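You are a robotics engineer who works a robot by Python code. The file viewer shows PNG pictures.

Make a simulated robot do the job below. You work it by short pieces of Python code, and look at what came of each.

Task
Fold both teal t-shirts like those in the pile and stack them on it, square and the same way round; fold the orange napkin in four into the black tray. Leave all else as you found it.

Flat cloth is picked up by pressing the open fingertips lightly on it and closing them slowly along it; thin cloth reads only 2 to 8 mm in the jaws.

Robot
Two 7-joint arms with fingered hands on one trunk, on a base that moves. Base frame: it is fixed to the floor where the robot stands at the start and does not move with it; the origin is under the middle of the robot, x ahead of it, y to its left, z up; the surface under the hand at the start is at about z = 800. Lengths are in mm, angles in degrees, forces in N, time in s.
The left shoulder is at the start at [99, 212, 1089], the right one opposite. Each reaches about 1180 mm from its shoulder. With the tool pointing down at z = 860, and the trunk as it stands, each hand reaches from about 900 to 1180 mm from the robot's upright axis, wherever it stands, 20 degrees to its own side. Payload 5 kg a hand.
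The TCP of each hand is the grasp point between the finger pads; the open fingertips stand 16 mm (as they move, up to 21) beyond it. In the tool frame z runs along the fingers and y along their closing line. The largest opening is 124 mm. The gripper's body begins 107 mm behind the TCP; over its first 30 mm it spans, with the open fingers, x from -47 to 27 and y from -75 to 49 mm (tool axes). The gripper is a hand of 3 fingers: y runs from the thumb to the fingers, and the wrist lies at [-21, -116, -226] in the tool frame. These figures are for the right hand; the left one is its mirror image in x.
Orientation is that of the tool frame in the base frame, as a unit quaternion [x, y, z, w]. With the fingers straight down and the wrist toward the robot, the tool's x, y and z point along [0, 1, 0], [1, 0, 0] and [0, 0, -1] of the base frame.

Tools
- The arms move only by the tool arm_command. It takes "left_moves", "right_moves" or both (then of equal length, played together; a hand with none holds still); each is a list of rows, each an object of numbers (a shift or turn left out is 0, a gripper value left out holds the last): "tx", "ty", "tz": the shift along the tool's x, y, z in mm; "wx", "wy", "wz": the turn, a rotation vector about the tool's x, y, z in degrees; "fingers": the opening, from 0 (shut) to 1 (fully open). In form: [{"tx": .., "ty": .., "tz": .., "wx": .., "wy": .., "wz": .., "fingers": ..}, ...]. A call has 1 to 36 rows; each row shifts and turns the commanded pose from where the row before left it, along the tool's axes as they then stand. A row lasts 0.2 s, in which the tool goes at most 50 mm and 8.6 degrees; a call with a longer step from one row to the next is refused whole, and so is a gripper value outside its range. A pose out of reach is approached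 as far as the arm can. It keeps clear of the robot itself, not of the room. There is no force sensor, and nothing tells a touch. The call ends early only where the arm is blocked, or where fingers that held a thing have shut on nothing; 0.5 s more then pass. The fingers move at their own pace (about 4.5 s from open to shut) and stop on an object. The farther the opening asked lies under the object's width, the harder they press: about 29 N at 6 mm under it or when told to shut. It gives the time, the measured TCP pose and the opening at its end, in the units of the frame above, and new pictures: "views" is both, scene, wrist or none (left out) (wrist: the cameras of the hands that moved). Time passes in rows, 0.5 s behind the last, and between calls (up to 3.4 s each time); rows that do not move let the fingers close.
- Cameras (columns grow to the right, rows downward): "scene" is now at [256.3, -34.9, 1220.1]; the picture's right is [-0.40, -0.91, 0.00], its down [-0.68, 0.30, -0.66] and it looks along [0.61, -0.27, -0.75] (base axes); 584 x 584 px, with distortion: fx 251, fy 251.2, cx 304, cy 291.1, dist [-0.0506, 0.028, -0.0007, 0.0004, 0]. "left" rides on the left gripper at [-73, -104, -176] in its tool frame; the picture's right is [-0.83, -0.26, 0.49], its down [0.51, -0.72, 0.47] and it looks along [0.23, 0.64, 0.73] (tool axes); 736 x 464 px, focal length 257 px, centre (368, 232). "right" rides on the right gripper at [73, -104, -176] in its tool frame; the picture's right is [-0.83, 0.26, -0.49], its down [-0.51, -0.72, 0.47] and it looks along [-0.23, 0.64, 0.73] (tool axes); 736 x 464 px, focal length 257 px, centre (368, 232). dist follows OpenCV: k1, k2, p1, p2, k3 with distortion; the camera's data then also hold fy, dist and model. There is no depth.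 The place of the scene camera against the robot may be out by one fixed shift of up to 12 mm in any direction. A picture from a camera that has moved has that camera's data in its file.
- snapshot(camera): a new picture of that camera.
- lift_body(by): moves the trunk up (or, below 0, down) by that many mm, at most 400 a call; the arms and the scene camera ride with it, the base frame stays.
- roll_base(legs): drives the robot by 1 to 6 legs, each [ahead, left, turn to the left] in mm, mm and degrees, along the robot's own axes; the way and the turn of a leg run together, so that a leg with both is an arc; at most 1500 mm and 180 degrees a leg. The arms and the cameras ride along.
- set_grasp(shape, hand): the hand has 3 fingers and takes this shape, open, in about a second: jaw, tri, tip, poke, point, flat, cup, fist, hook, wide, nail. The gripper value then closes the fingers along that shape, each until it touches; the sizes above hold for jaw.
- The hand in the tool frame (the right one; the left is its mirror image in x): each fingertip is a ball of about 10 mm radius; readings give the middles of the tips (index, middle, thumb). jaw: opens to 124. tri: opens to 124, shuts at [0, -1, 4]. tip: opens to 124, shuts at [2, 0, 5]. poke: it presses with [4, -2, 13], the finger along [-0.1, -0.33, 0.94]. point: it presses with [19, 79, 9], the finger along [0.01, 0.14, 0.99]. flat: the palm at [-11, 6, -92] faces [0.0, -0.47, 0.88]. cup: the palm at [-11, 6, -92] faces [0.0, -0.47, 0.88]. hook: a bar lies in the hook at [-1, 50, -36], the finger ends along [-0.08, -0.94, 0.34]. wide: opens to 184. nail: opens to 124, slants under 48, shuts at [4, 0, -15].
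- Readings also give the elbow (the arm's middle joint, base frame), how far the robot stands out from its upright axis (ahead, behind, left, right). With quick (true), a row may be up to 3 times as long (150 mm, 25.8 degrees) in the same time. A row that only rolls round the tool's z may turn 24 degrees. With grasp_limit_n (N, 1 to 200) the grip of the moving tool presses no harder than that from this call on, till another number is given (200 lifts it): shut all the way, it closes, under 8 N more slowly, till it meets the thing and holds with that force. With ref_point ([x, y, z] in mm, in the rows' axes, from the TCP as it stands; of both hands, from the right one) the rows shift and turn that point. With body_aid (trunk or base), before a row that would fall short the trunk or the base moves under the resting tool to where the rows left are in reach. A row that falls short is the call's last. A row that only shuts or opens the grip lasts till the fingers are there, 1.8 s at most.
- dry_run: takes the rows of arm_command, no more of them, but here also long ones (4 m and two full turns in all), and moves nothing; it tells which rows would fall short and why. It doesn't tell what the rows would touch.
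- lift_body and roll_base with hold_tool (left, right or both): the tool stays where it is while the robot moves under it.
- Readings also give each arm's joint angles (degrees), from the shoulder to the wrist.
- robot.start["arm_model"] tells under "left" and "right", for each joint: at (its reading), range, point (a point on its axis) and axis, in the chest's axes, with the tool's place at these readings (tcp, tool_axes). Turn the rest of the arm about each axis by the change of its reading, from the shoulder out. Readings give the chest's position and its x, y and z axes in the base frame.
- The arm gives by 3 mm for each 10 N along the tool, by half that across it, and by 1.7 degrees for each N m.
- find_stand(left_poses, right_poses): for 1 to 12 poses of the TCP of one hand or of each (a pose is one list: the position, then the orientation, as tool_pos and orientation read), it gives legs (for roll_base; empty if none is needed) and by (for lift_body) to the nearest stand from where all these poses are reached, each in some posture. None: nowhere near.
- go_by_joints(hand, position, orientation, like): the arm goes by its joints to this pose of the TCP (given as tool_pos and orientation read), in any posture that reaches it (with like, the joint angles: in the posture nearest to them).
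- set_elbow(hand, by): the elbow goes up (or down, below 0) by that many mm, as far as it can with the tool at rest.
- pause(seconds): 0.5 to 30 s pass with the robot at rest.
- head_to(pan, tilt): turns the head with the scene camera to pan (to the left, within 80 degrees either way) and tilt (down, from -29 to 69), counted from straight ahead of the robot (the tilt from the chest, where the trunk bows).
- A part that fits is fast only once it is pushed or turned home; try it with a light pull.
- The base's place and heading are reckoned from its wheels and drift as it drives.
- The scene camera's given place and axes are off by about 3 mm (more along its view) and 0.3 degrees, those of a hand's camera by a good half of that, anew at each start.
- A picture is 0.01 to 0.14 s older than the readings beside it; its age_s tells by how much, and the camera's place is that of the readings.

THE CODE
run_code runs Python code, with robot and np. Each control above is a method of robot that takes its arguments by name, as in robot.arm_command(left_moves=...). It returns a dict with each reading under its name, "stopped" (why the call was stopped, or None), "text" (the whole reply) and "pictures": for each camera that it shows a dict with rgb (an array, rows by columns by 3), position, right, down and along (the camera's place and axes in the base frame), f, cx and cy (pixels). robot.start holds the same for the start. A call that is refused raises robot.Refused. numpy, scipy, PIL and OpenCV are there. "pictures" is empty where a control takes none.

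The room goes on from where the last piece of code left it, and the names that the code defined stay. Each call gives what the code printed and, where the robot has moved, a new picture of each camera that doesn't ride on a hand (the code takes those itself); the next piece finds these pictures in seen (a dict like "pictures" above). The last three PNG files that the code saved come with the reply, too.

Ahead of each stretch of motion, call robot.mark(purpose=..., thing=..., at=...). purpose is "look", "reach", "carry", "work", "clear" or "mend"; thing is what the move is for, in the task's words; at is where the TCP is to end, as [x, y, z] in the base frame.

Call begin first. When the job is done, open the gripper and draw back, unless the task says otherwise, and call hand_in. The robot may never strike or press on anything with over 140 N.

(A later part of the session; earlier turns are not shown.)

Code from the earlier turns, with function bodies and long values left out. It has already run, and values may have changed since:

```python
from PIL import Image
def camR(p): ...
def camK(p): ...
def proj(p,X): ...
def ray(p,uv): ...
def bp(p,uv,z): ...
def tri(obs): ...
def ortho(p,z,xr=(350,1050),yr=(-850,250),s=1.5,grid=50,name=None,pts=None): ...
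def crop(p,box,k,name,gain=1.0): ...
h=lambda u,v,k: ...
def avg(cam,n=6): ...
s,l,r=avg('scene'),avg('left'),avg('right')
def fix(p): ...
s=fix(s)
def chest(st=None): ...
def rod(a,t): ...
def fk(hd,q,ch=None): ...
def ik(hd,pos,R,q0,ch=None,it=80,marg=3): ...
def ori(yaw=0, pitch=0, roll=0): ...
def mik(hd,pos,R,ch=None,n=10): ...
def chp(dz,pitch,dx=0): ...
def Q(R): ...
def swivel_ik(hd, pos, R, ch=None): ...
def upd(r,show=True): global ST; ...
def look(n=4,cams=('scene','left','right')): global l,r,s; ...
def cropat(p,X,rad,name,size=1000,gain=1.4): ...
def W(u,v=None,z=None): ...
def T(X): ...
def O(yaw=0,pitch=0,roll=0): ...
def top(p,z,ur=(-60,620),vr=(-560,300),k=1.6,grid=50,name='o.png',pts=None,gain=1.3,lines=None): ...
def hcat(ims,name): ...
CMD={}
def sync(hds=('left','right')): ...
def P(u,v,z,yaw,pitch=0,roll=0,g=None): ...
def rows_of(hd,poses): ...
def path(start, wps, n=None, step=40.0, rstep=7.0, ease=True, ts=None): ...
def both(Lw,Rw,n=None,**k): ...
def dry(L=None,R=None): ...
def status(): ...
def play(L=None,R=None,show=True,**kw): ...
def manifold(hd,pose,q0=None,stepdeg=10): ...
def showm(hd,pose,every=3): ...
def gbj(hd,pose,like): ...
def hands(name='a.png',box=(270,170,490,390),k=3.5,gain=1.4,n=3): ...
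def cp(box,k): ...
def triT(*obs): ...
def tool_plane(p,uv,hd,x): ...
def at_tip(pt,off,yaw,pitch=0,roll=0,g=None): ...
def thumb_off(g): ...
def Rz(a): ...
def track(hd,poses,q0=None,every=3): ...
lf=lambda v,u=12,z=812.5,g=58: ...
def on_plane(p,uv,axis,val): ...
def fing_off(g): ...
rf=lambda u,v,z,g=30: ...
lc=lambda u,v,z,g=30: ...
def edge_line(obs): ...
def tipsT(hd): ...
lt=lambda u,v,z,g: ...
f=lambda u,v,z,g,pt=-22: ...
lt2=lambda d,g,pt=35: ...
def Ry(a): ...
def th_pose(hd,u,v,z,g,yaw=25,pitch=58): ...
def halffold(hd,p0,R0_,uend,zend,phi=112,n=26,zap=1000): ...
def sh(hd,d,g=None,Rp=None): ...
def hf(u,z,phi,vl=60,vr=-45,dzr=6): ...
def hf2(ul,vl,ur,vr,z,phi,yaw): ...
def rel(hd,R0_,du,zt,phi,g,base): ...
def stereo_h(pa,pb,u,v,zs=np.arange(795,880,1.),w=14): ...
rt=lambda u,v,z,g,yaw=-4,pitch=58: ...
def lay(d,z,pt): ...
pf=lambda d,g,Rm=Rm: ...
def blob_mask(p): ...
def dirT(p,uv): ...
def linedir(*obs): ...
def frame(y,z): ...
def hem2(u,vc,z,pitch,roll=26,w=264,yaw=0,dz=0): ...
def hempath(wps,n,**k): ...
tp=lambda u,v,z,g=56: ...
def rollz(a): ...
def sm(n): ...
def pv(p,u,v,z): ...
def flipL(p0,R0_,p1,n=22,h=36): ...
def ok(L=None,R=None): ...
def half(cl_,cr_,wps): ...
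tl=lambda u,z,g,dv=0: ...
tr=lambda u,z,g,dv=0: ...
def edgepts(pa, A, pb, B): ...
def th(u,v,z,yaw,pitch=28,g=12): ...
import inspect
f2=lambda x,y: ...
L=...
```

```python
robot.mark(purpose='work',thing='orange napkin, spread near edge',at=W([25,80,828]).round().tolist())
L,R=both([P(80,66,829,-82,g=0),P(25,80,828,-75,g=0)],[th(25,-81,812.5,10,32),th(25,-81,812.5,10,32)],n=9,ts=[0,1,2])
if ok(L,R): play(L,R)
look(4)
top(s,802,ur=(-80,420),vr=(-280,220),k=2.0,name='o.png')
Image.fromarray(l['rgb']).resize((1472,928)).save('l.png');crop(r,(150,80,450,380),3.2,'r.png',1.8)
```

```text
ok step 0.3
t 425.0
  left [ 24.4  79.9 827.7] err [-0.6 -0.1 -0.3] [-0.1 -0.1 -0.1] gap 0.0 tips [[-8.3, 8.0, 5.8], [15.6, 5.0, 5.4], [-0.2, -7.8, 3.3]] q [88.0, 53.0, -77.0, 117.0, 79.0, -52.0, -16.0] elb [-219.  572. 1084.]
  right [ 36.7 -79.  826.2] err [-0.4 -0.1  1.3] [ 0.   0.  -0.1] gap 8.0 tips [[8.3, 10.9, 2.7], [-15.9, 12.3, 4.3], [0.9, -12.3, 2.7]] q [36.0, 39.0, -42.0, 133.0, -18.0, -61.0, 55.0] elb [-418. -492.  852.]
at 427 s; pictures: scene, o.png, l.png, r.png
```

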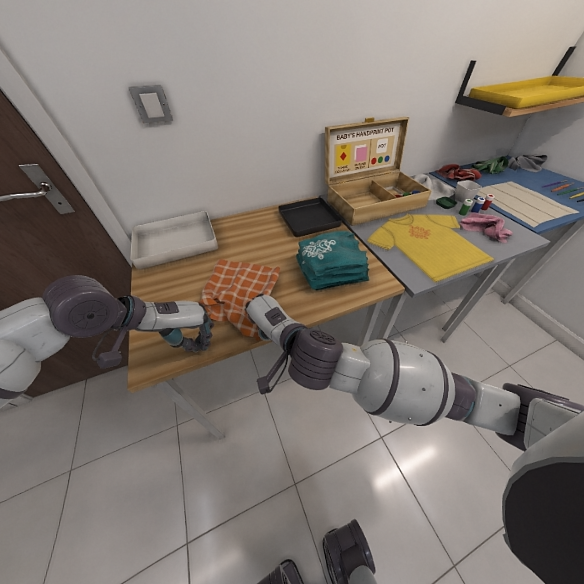

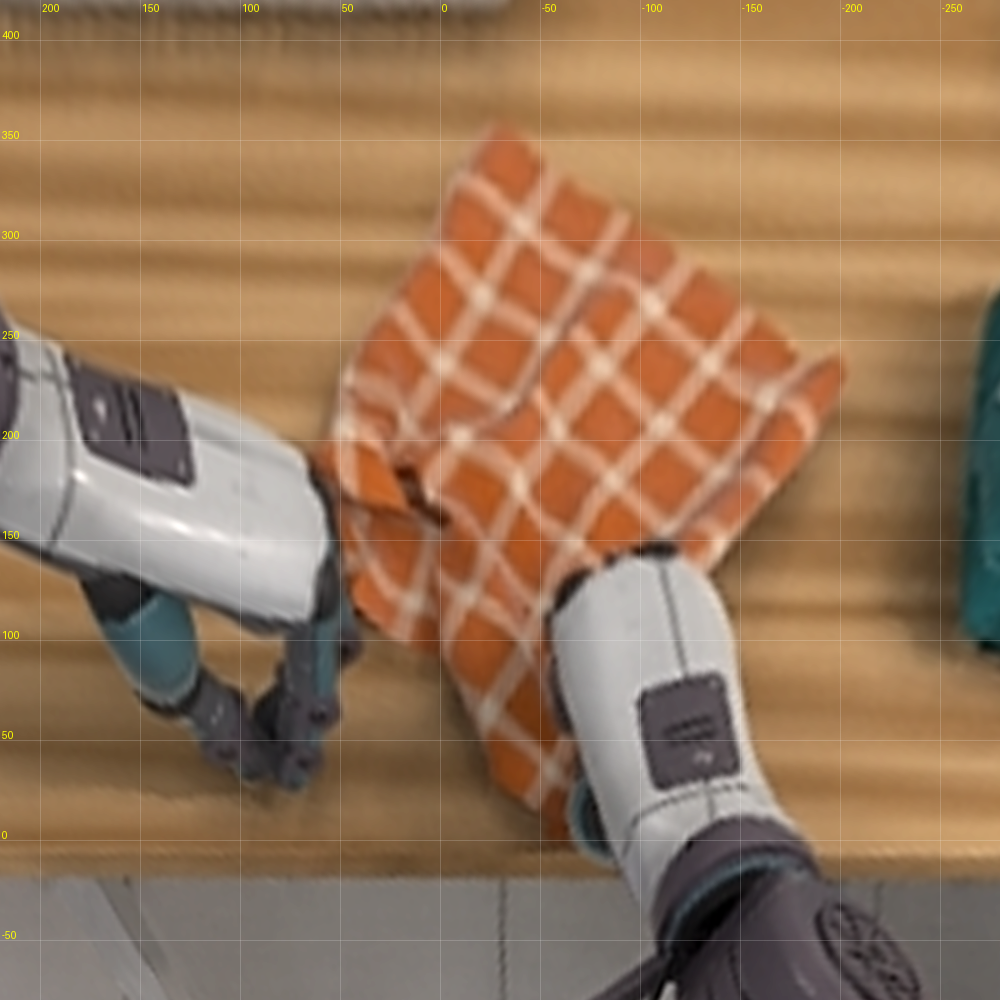

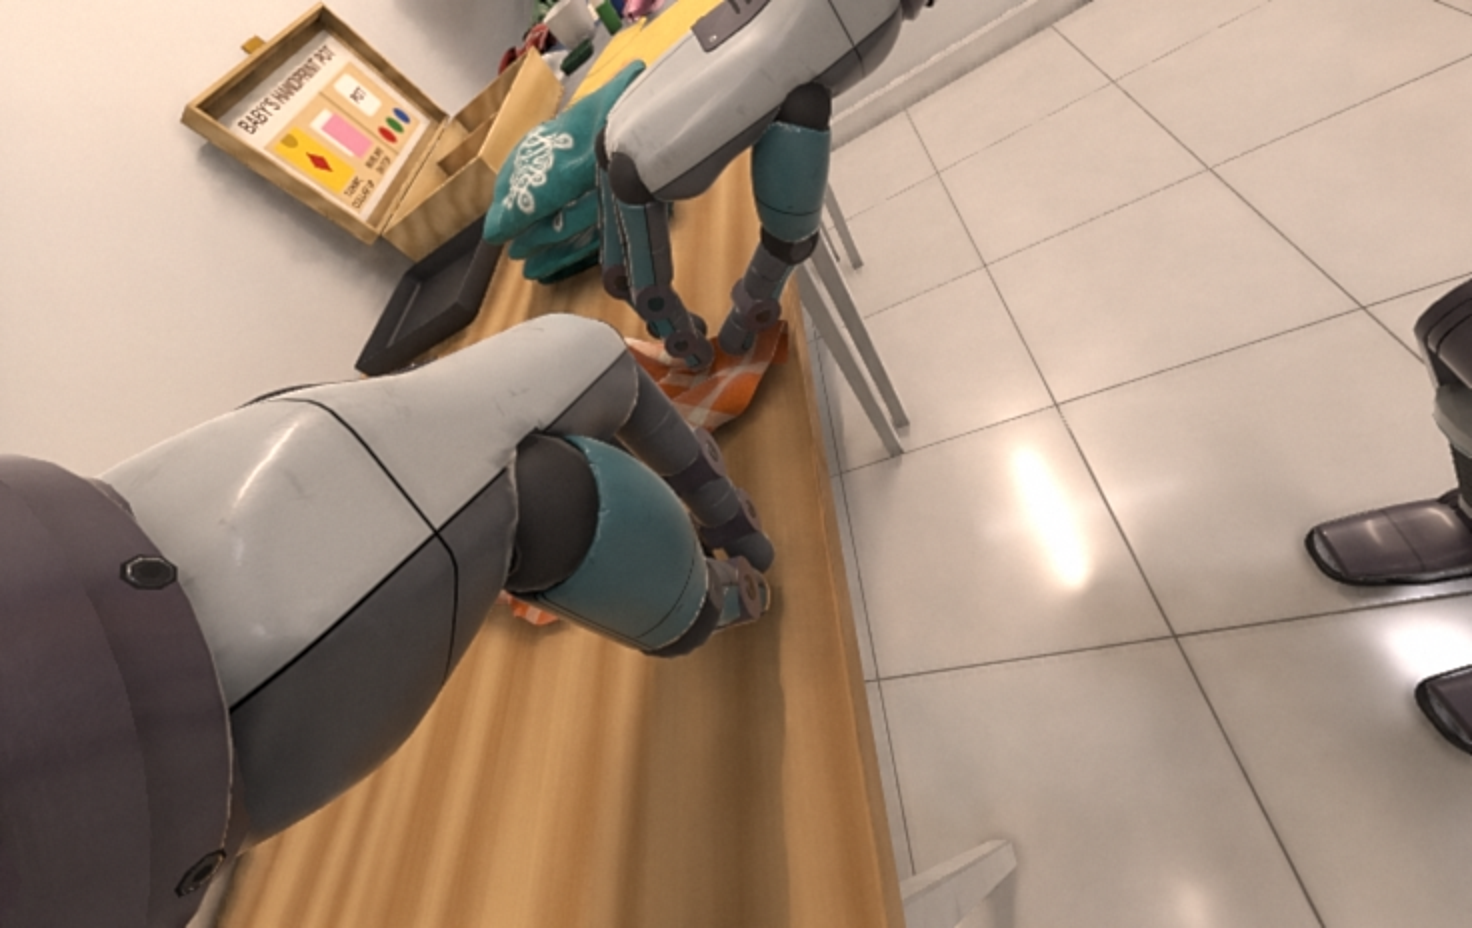

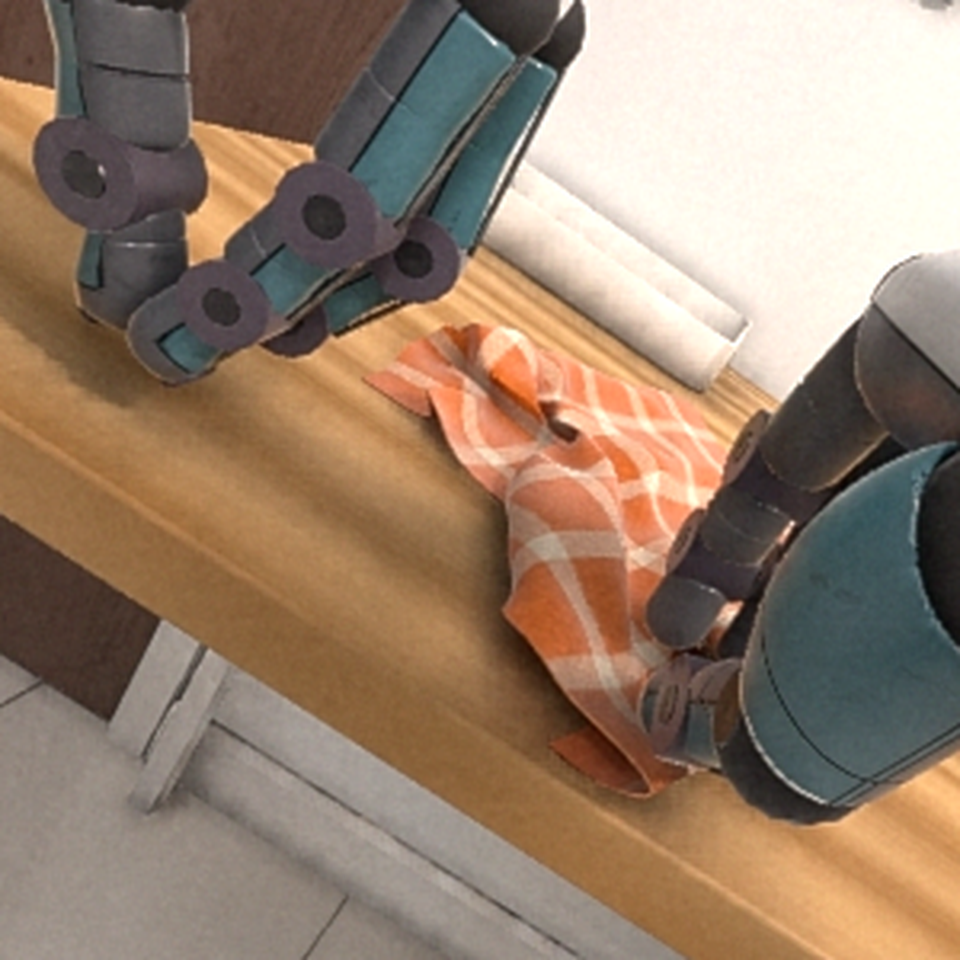

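```python
c=cp((150,80,450,380),3.2)
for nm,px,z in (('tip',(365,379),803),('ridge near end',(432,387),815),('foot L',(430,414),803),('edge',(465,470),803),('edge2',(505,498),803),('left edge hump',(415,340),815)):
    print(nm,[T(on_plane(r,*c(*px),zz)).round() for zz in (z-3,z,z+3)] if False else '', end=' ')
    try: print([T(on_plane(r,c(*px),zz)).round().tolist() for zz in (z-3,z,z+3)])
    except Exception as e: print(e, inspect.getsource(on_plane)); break
top(s,804,ur=(60,240),vr=(-50,130),k=5,grid=20,name='o.png')
crop(r,(250,165,330,245),11,'r.png',1.8)
```

```text
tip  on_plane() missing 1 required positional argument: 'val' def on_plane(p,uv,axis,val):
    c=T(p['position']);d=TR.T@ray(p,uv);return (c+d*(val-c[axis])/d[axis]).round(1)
at 427 s; pictures: o.png, r.png
```

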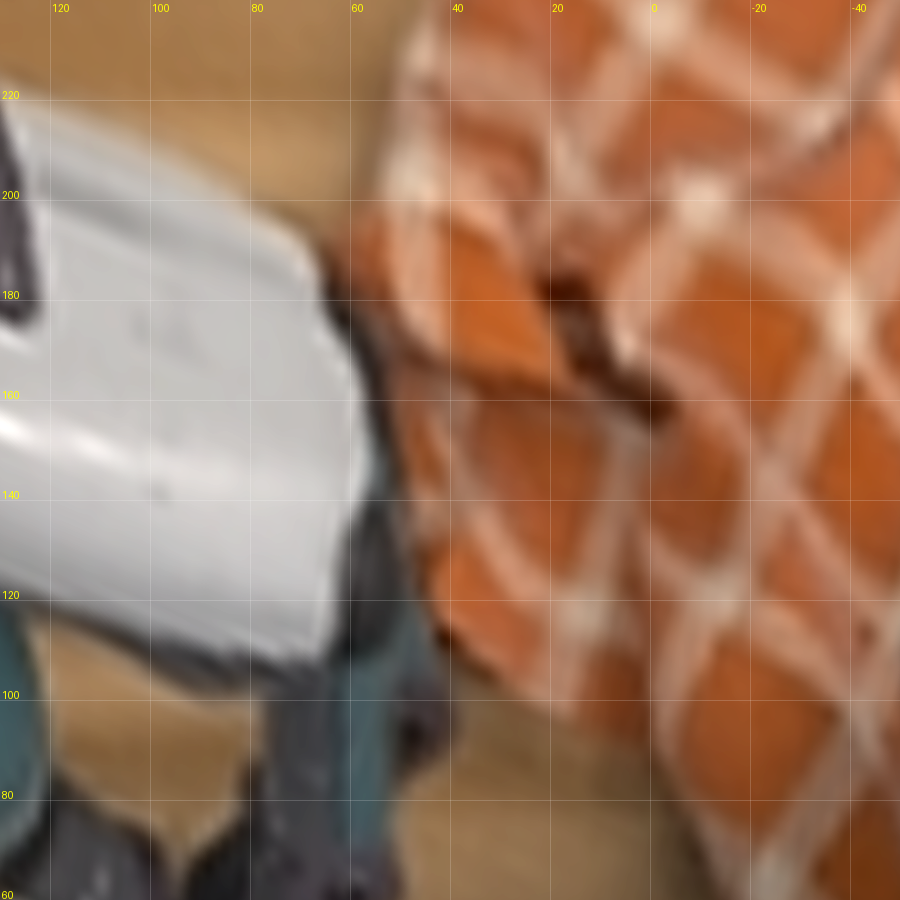

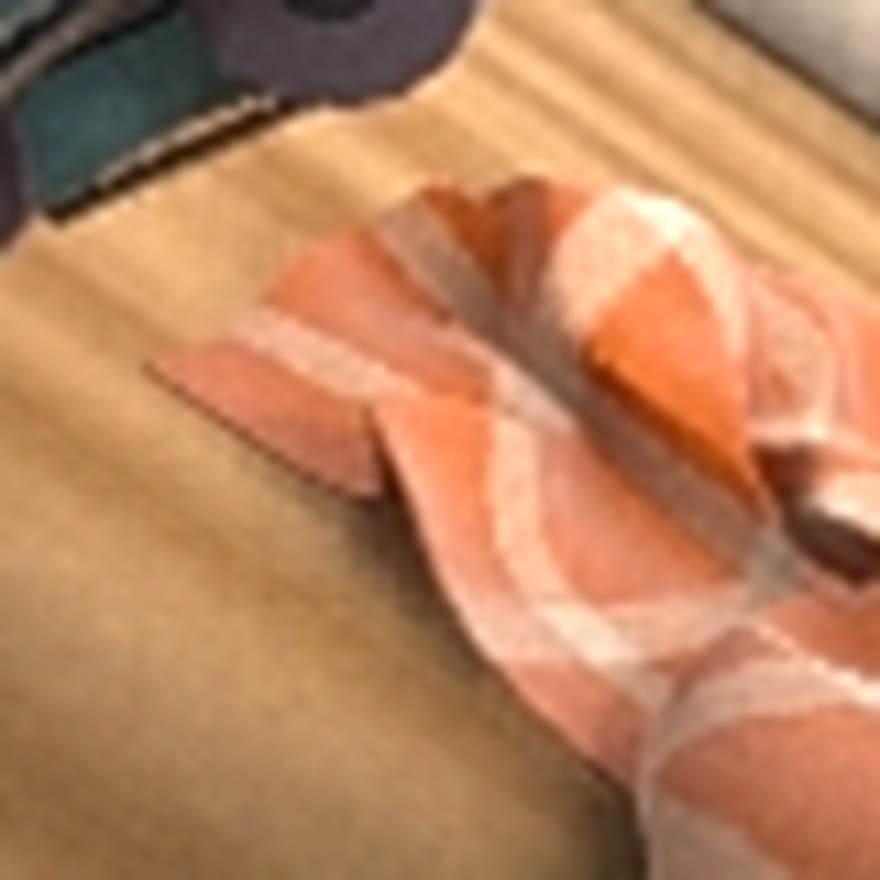

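```python
robot.mark(purpose='mend',thing='orange napkin, pinch near-left corner again',at=W([124,39,814.5]).round().tolist())
L=path(CMD['left'],[P(70,62,848,-82,g=38),P(122,39,840,-90,g=38),P(124,39,814.5,-90,1,g=38)],n=12)
if ok(L): play(L)
look(3)
crop(l,(280,140,520,380),4,'l.png',1.2);crop(r,(200,120,380,300),5,'r.png',1.8)
```

```text
ok step 0.33
t 429.6
  left [123.3  39.3 816.4] err [-0.7  0.3  1.9] [ 0.4 -0.  -0. ] gap 36.2 tips [[-9.2, 28.1, 4.7], [16.1, 28.8, 5.8], [0.6, -28.4, 4.4]] q [91.0, 40.0, -76.0, 95.0, 95.0, -59.0, -44.0] elb [-145.  490. 1067.]
  right [ 36.6 -79.  826. ] err [-0.5 -0.1  1.1] [-0.1  0.  -0.2] gap 7.9 tips [[8.3, 10.9, 2.7], [-15.9, 12.3, 4.3], [0.9, -12.3, 2.7]] q [36.0, 39.0, -42.0, 133.0, -18.0, -61.0, 55.0] elb [-418. -492.  852.]
at 430 s; pictures: scene, l.png, r.png
```

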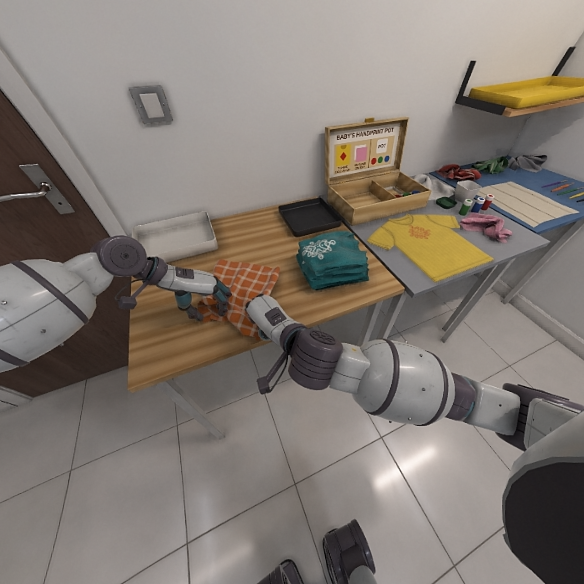

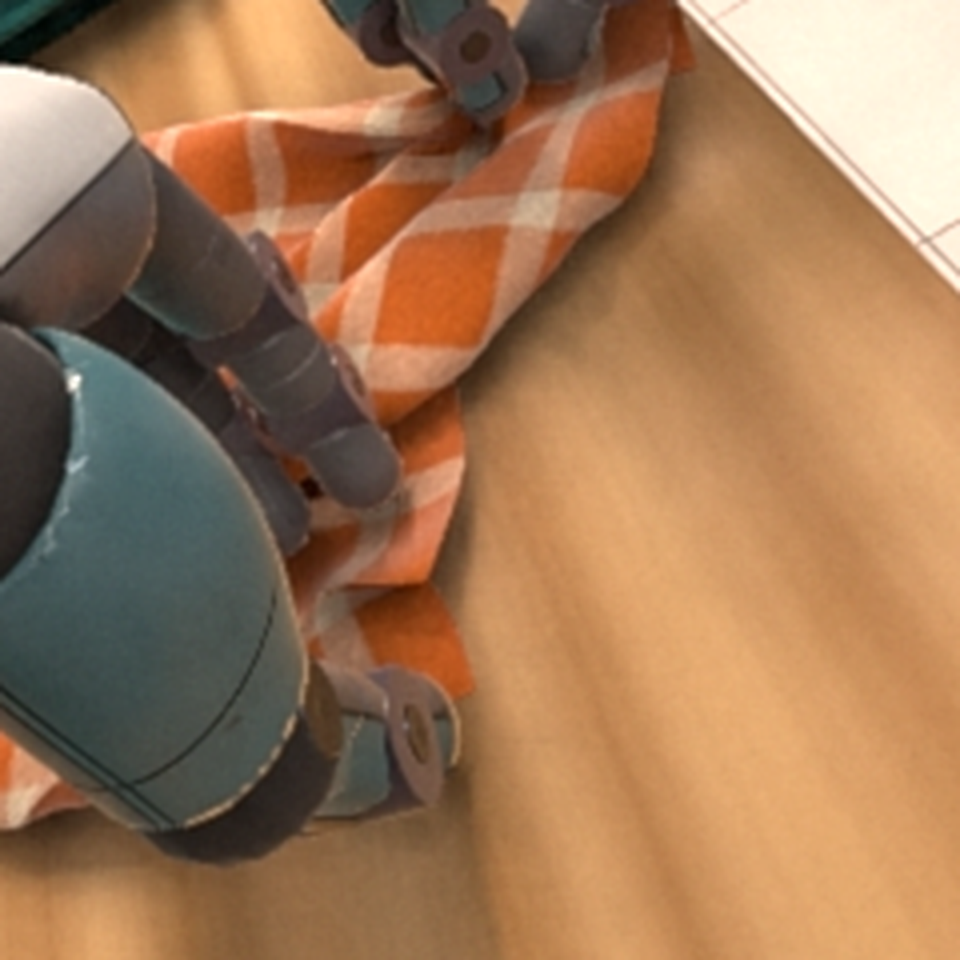

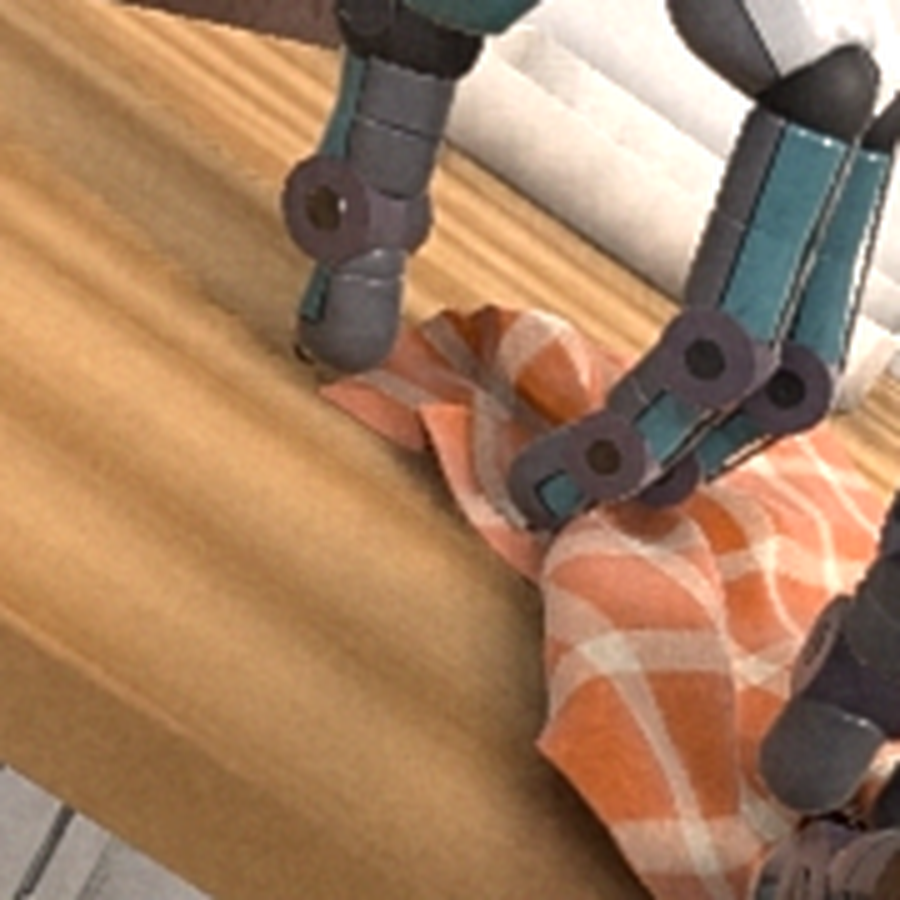

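```python
L=[P(123,39,814.3,-90,1,g=g) for g in (34,30,26,22,18,14,9,4,0,0,0,0)]
if ok(L): play(L,grasp_limit_n=22)
look(3)
crop(l,(300,210,460,370),6,'l.png',1.2);crop(r,(230,140,350,260),8,'r.png',1.8)
```

```text
ok step 0.02
t 432.8
  left [122.2  39.2 815.4] err [-0.8  0.2  1.1] [ 0.2  0.1 -0. ] gap 3.7 tips [[-8.4, 10.7, 4.6], [14.8, 7.9, 1.9], [-2.5, -7.9, 2.4]] q [91.0, 40.0, -76.0, 95.0, 95.0, -59.0, -44.0] elb [-146.  491. 1066.]
  right [ 36.6 -79.  826.1] err [-0.5 -0.1  1.2] [-0.1  0.  -0.2] gap 7.9 tips [[8.3, 10.9, 2.7], [-15.9, 12.3, 4.3], [0.9, -12.3, 2.7]] q [36.0, 39.0, -42.0, 133.0, -18.0, -61.0, 55.0] elb [-418. -492.  852.]
at 433 s; pictures: scene, l.png, r.png
```

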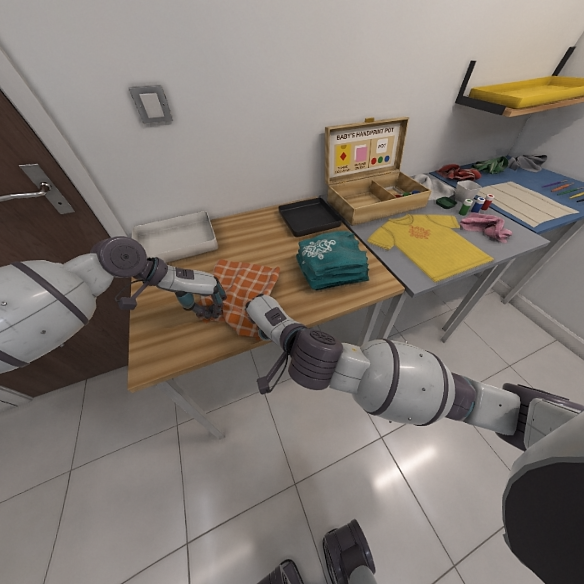

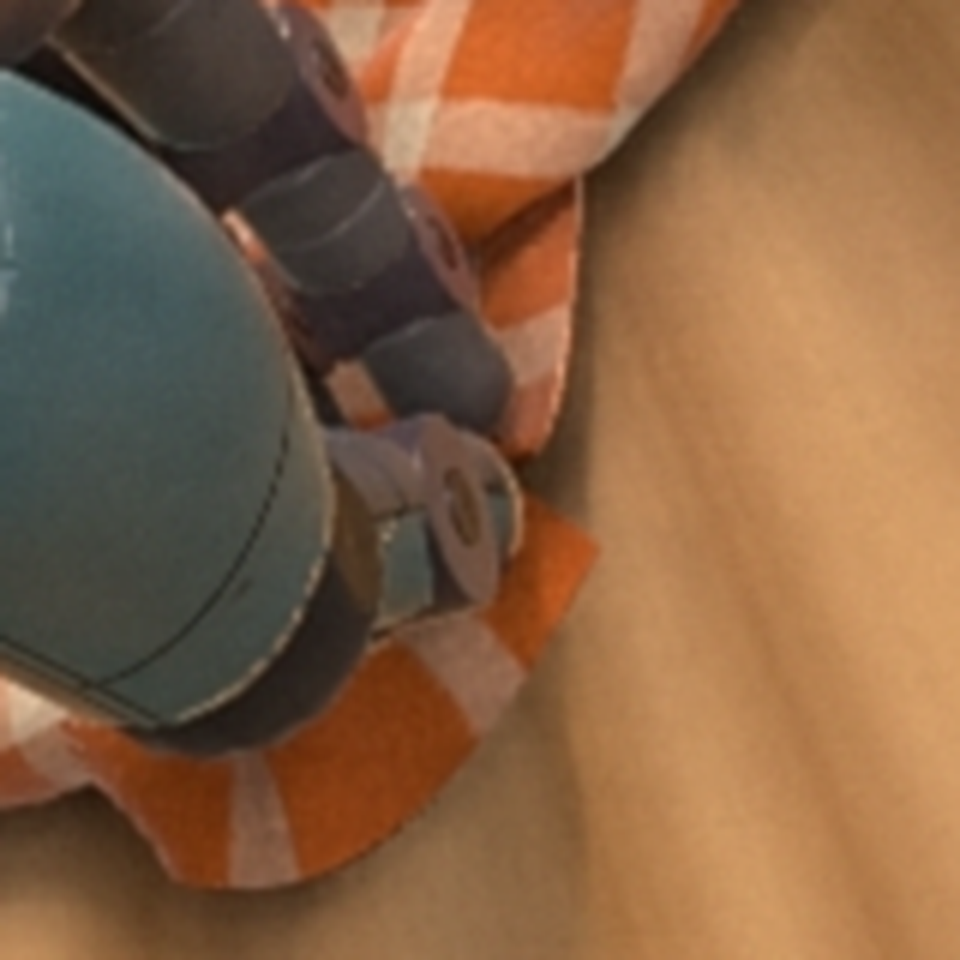

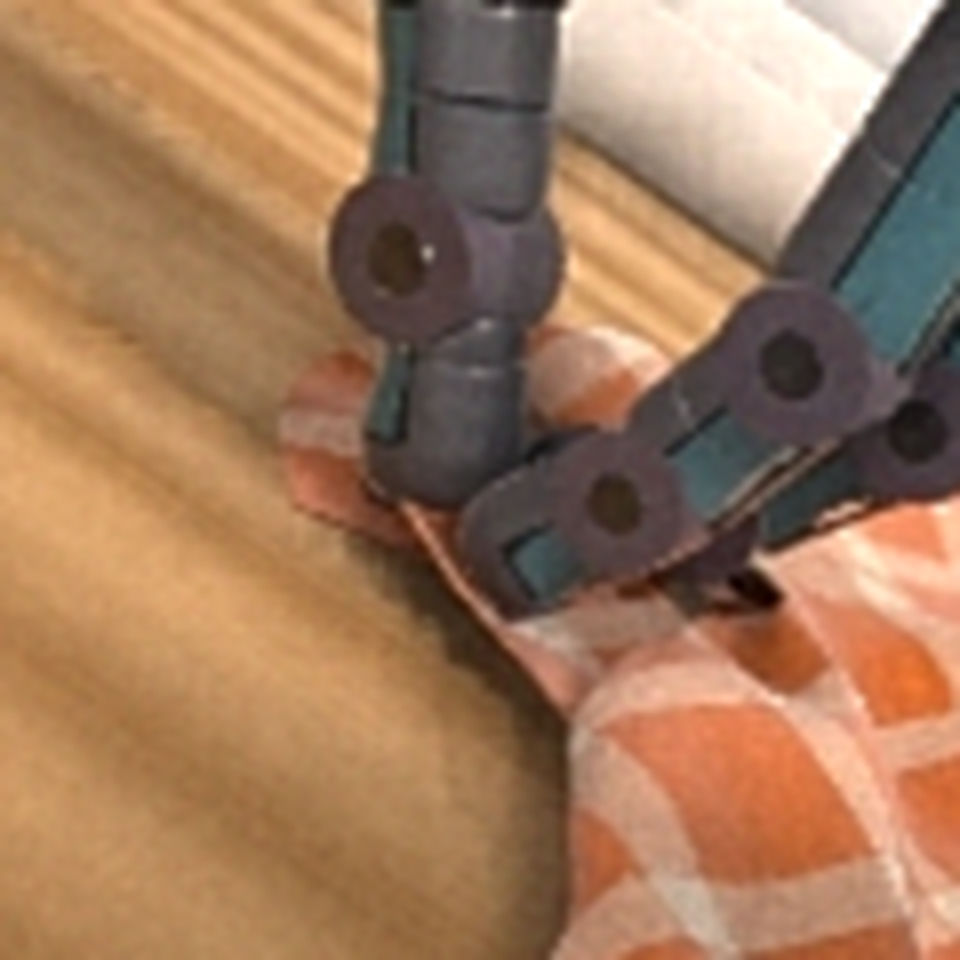

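```python
robot.mark(purpose='work',thing='orange napkin, spread near edge',at=W([25,80,822]).round().tolist())
L=[P(122.5,39,817,-90,1,g=0),P(121,41,820,-90,1,g=0)]
L+=path(L[-1],[P(80,66,823,-84,1,g=0),P(25,80,822,-78,1,g=0)],n=10)
if ok(L): play(L)
look(4)
top(s,802,ur=(-80,420),vr=(-280,220),k=2.0,name='o.png')
crop(l,(240,100,520,380),3.5,'l.png',1.2);crop(r,(130,80,430,380),3.2,'r.png',1.8)
```

```text
ok step 0.25
t 435.6
  left [ 24.4  79.5 821.6] err [-0.6 -0.5 -0.4] [ 0.1 -0.2 -0.1] gap 0.0 tips [[-9.8, 5.3, 4.0], [16.3, 5.5, 3.8], [1.7, -2.5, 0.3]] q [88.0, 53.0, -78.0, 116.0, 82.0, -51.0, -22.0] elb [-219.  572. 1082.]
  right [ 36.7 -79.1 825.9] err [-0.4 -0.2  1. ] [-0.1  0.  -0.2] gap 8.0 tips [[8.3, 10.9, 2.7], [-15.9, 12.3, 4.3], [0.1, -11.9, 1.2]] q [36.0, 39.0, -42.0, 133.0, -18.0, -61.0, 55.0] elb [-418. -492.  852.]
at 436 s; pictures: scene, o.png, l.png, r.png
```

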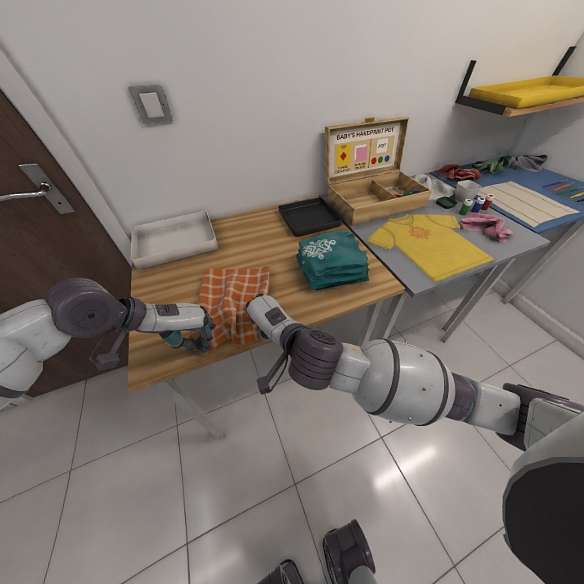

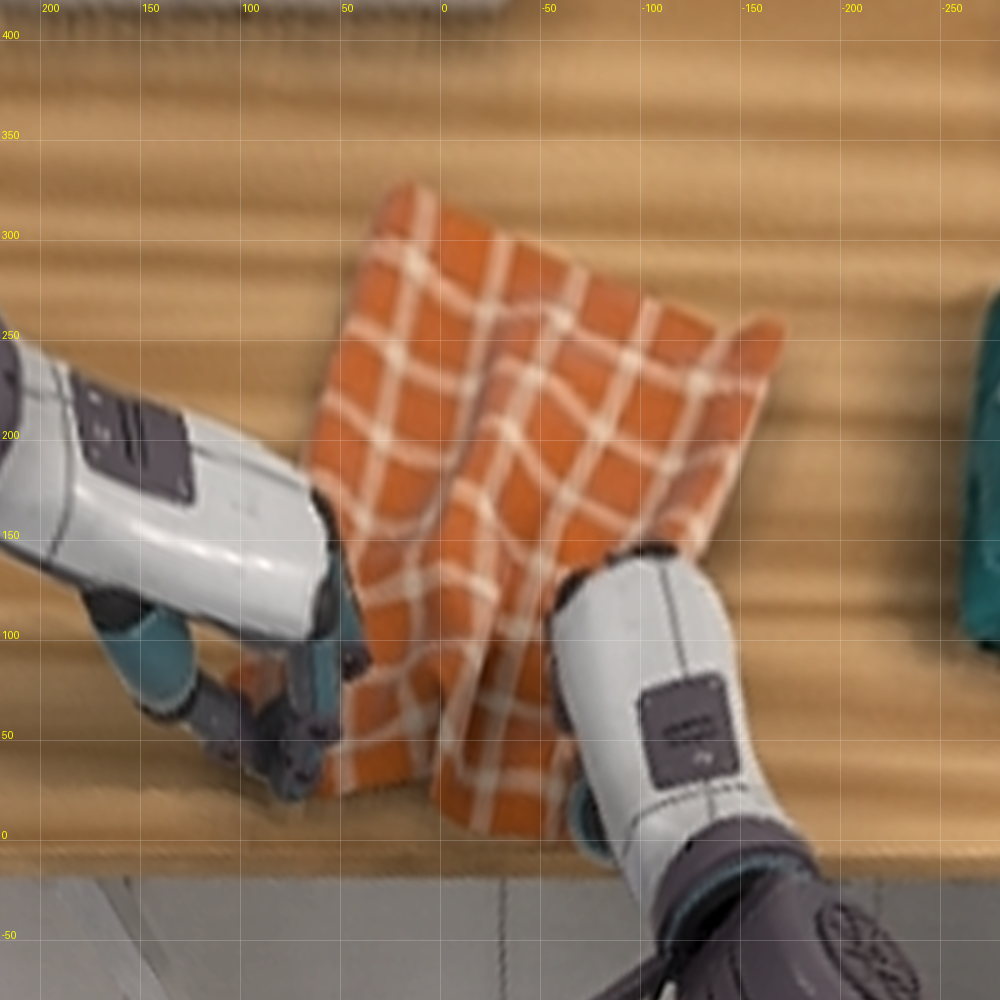

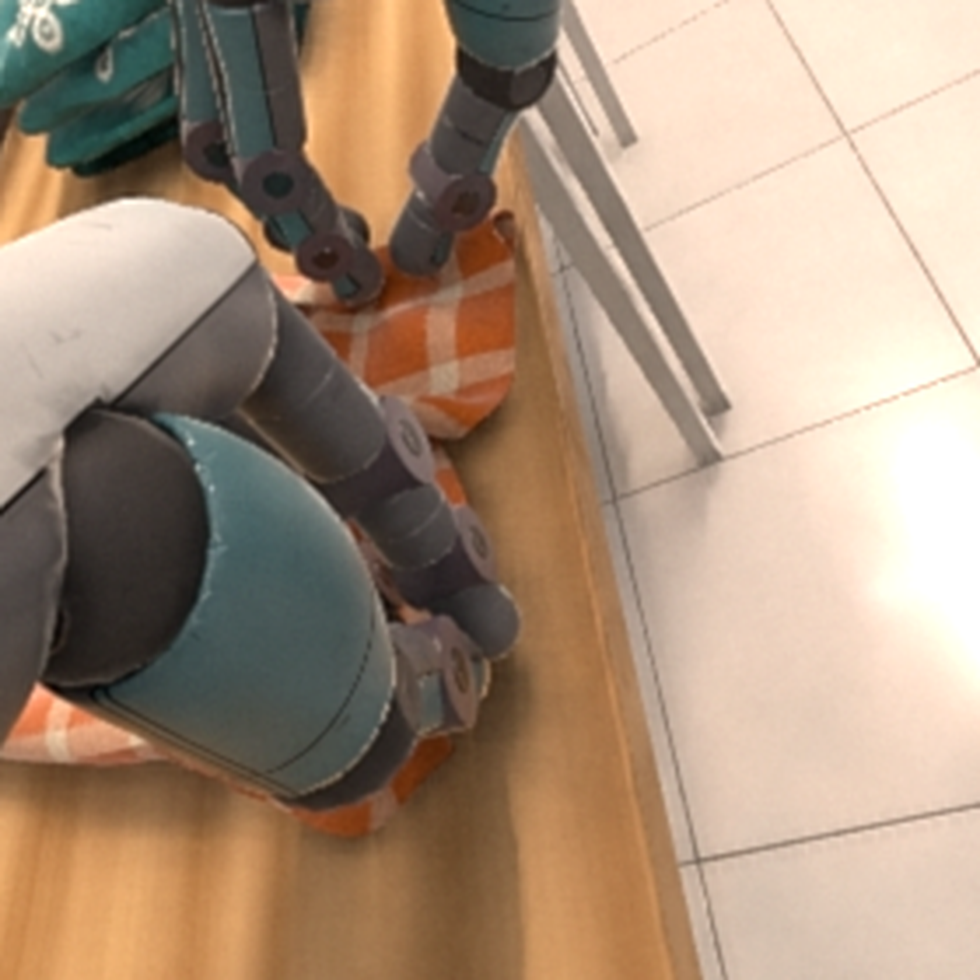

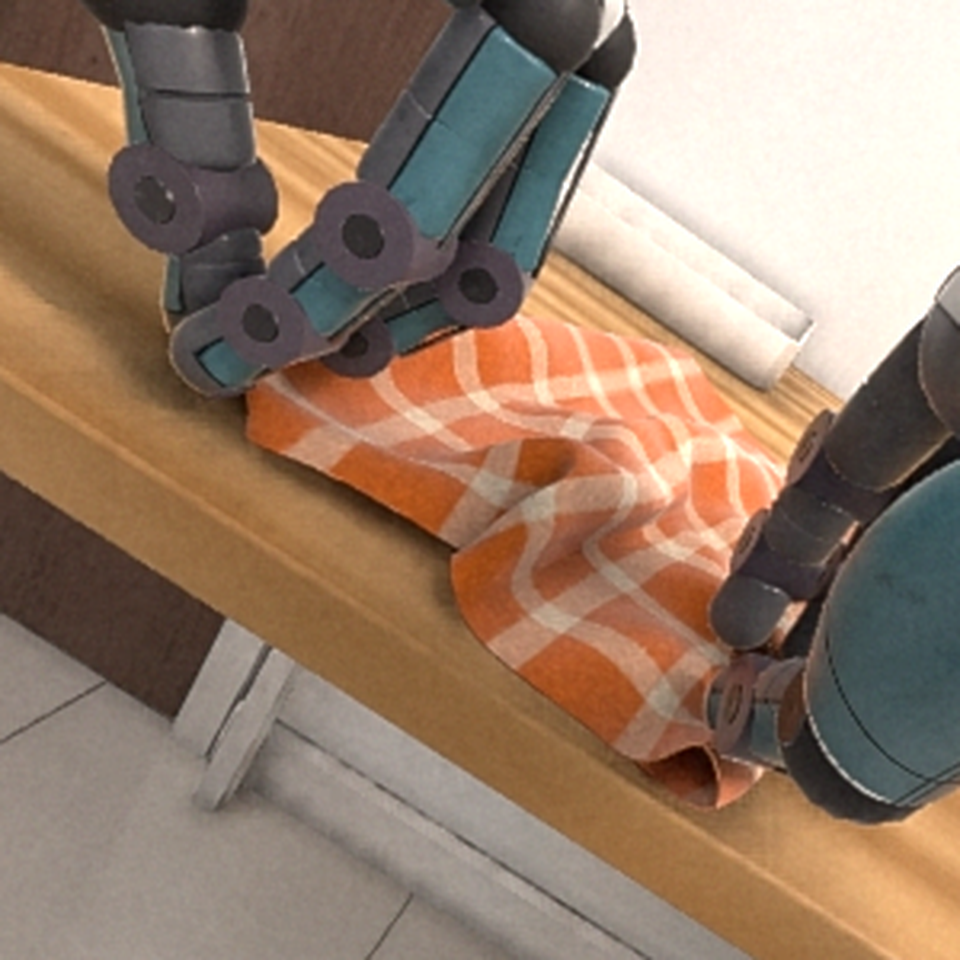

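```python
robot.mark(purpose='work',thing='orange napkin, near edge over the table edge',at=W([-30,122,821]).round().tolist())
L1=path(CMD['left'],[P(14,120,822,-76,1,g=0)],n=5);R1=[CMD['right']]*5
R2=path(CMD['right'],[th(28,-80,826,10,32),th(58,-74,828,10,32),th(64,-72,811.5,10,32)],n=8);L2=[L1[-1]]*8
L3=path(L1[-1],[P(-30,122,821,-70,1,g=0)],n=8);R3=path(R2[-1],[th(24,-72,811.5,10,32)],n=8)
if ok(L1+L2+L3,R1+R2+R3): play(L1+L2+L3,R1+R2+R3)
look(4)
top(s,802,ur=(-80,420),vr=(-280,220),k=2.0,name='o.png')
crop(l,(240,80,520,380),3.3,'l.png',1.2);crop(r,(60,80,460,400),2.8,'r.png',1.8)
```

```text
ok step 0.23
t 440.4
  left [-30.2 122.2 821.1] err [-0.2  0.2  0.1] [-0.  0. -0.] gap 0.0 tips [[-9.8, 5.3, 4.0], [14.6, 5.7, 2.8], [1.7, -2.5, 0.3]] q [84.0, 62.0, -78.0, 126.0, 73.0, -47.0, -10.0] elb [-280.  617. 1099.]
  right [ 36.8 -69.5 827.9] err [0.7 0.4 4. ] [ 0.1 -0.3 -0.2] gap 11.3 tips [[8.2, 16.1, 5.5], [-16.6, 14.5, 4.7], [-0.4, -14.9, 2.4]] q [36.0, 37.0, -43.0, 133.0, -19.0, -62.0, 54.0] elb [-415. -482.  846.]
at 441 s; pictures: scene, o.png, l.png, r.png
```

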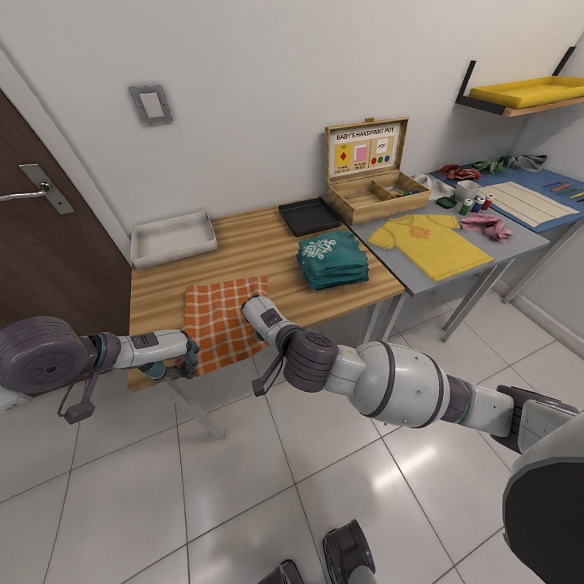

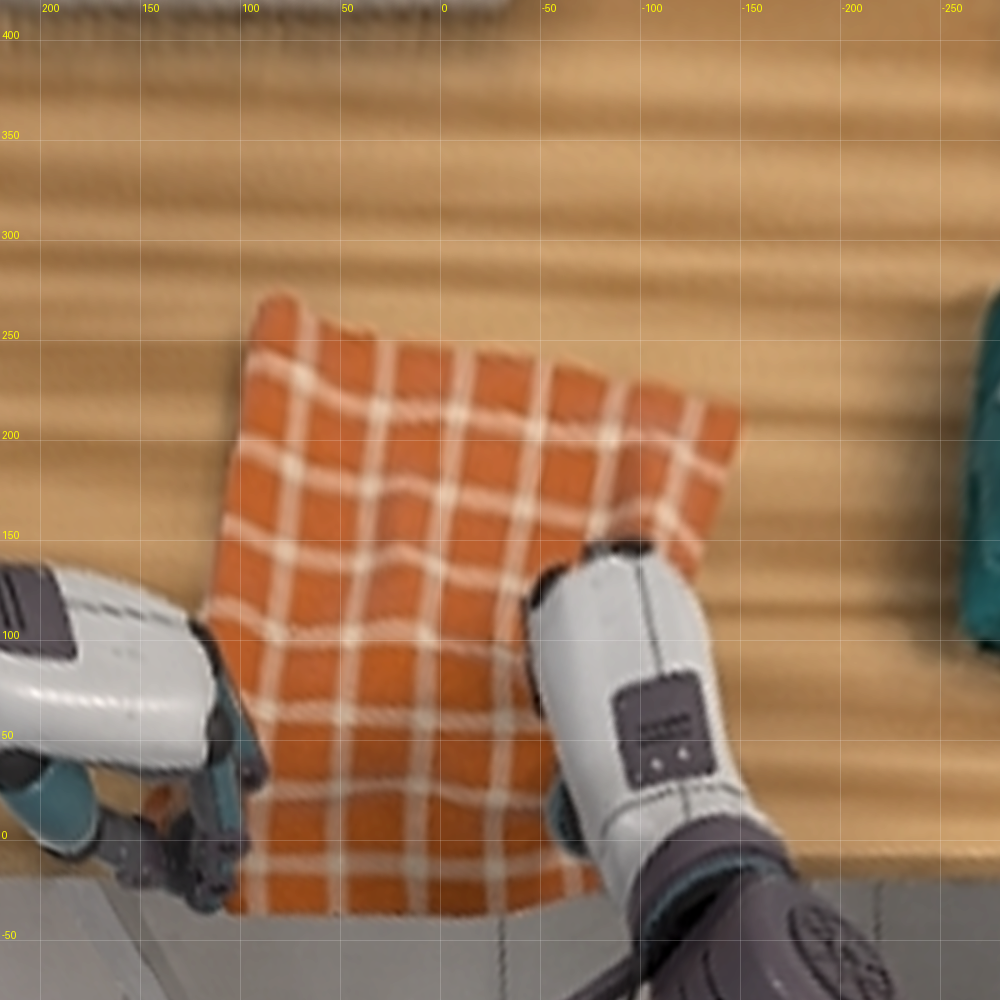

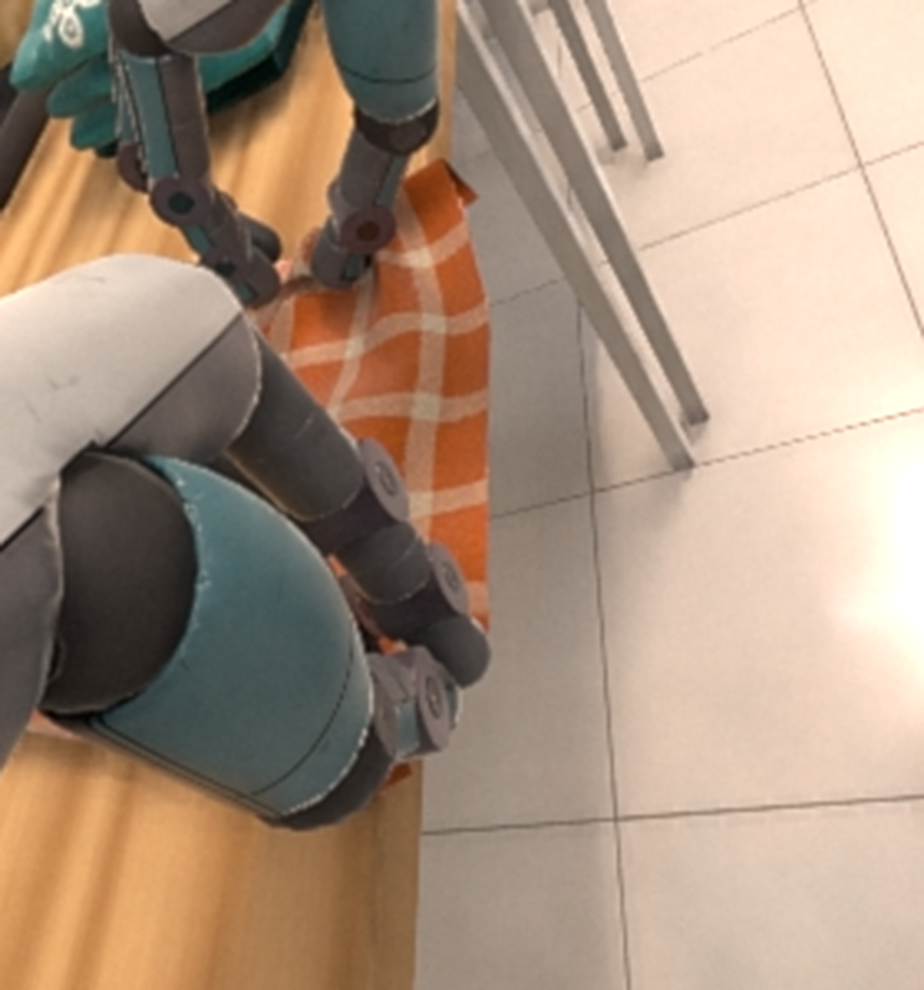

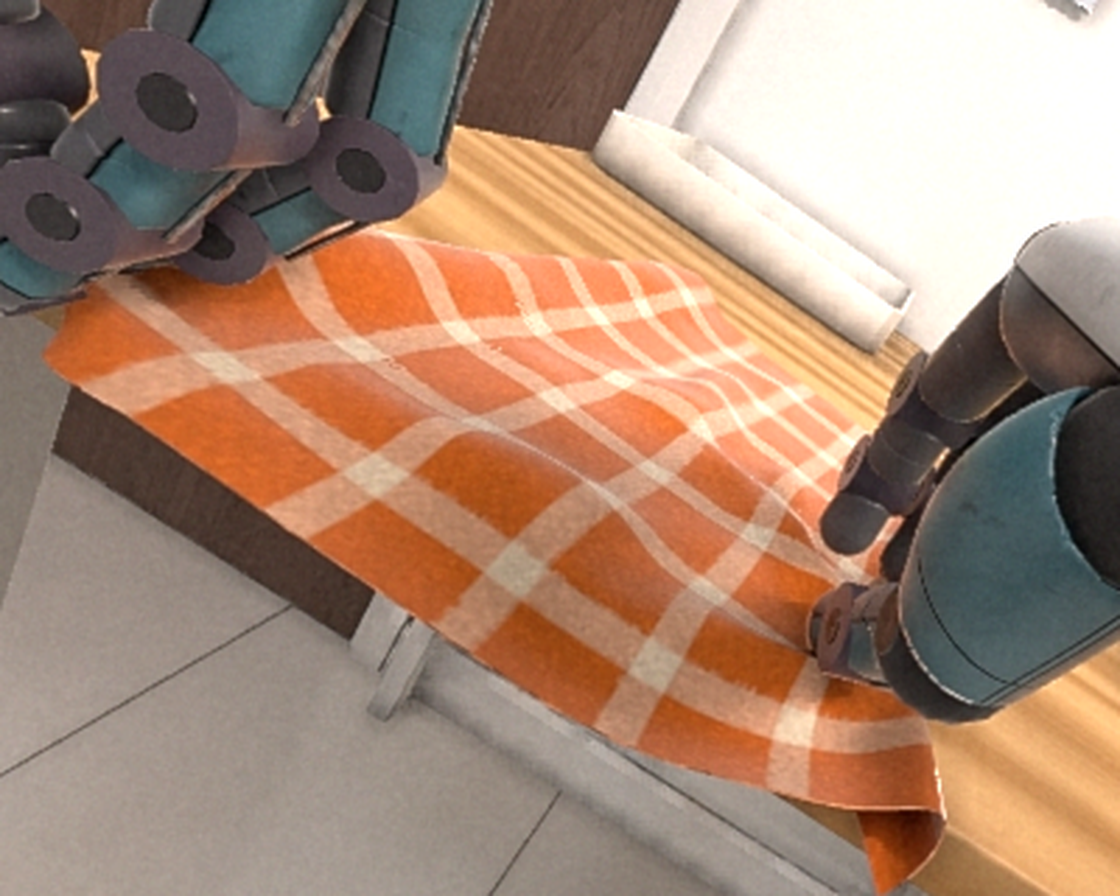

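```python
cl=cp((240,80),3.3);cr=cp((60,80),2.8)
for nm,a,b in (('tip',(478,197),(880,891)),('apex',(447,160),(944,815)),('s5 end',(468,228),(788,795)),('s4 end',(488,314),(615,735)),('s3 end',(489,402),(455,638)),('s2 end',(487,495),(285,525)),('s1 end',(486,593),(105,402))):
    print(nm,triT((l,cl(*a)),(r,cr(*b))))
crop(l,(335,110,415,190),11,'l.png',1.3);crop(r,(320,310,440,430),8,'r.png',1.9)
```

```text
tip (array([ -26.3, -102.2,  792.9]), [2.0, 4.6])
apex (array([ -23.1, -102.6,  815.6]), [3.0, 6.3])
s5 end (array([-27.7, -70.9, 803.2]), [2.0, 4.5])
s4 end (array([-30.9, -31.8, 793.9]), [2.9, 6.7])
s3 end (array([-30.1,   8.4, 791.9]), [3.4, 7.8])
s2 end (array([-31.5,  49.5, 795.1]), [3.5, 7.9])
s1 end (array([-35.1,  88. , 801.4]), [3.3, 7.8])
at 441 s; pictures: l.png, r.png
```

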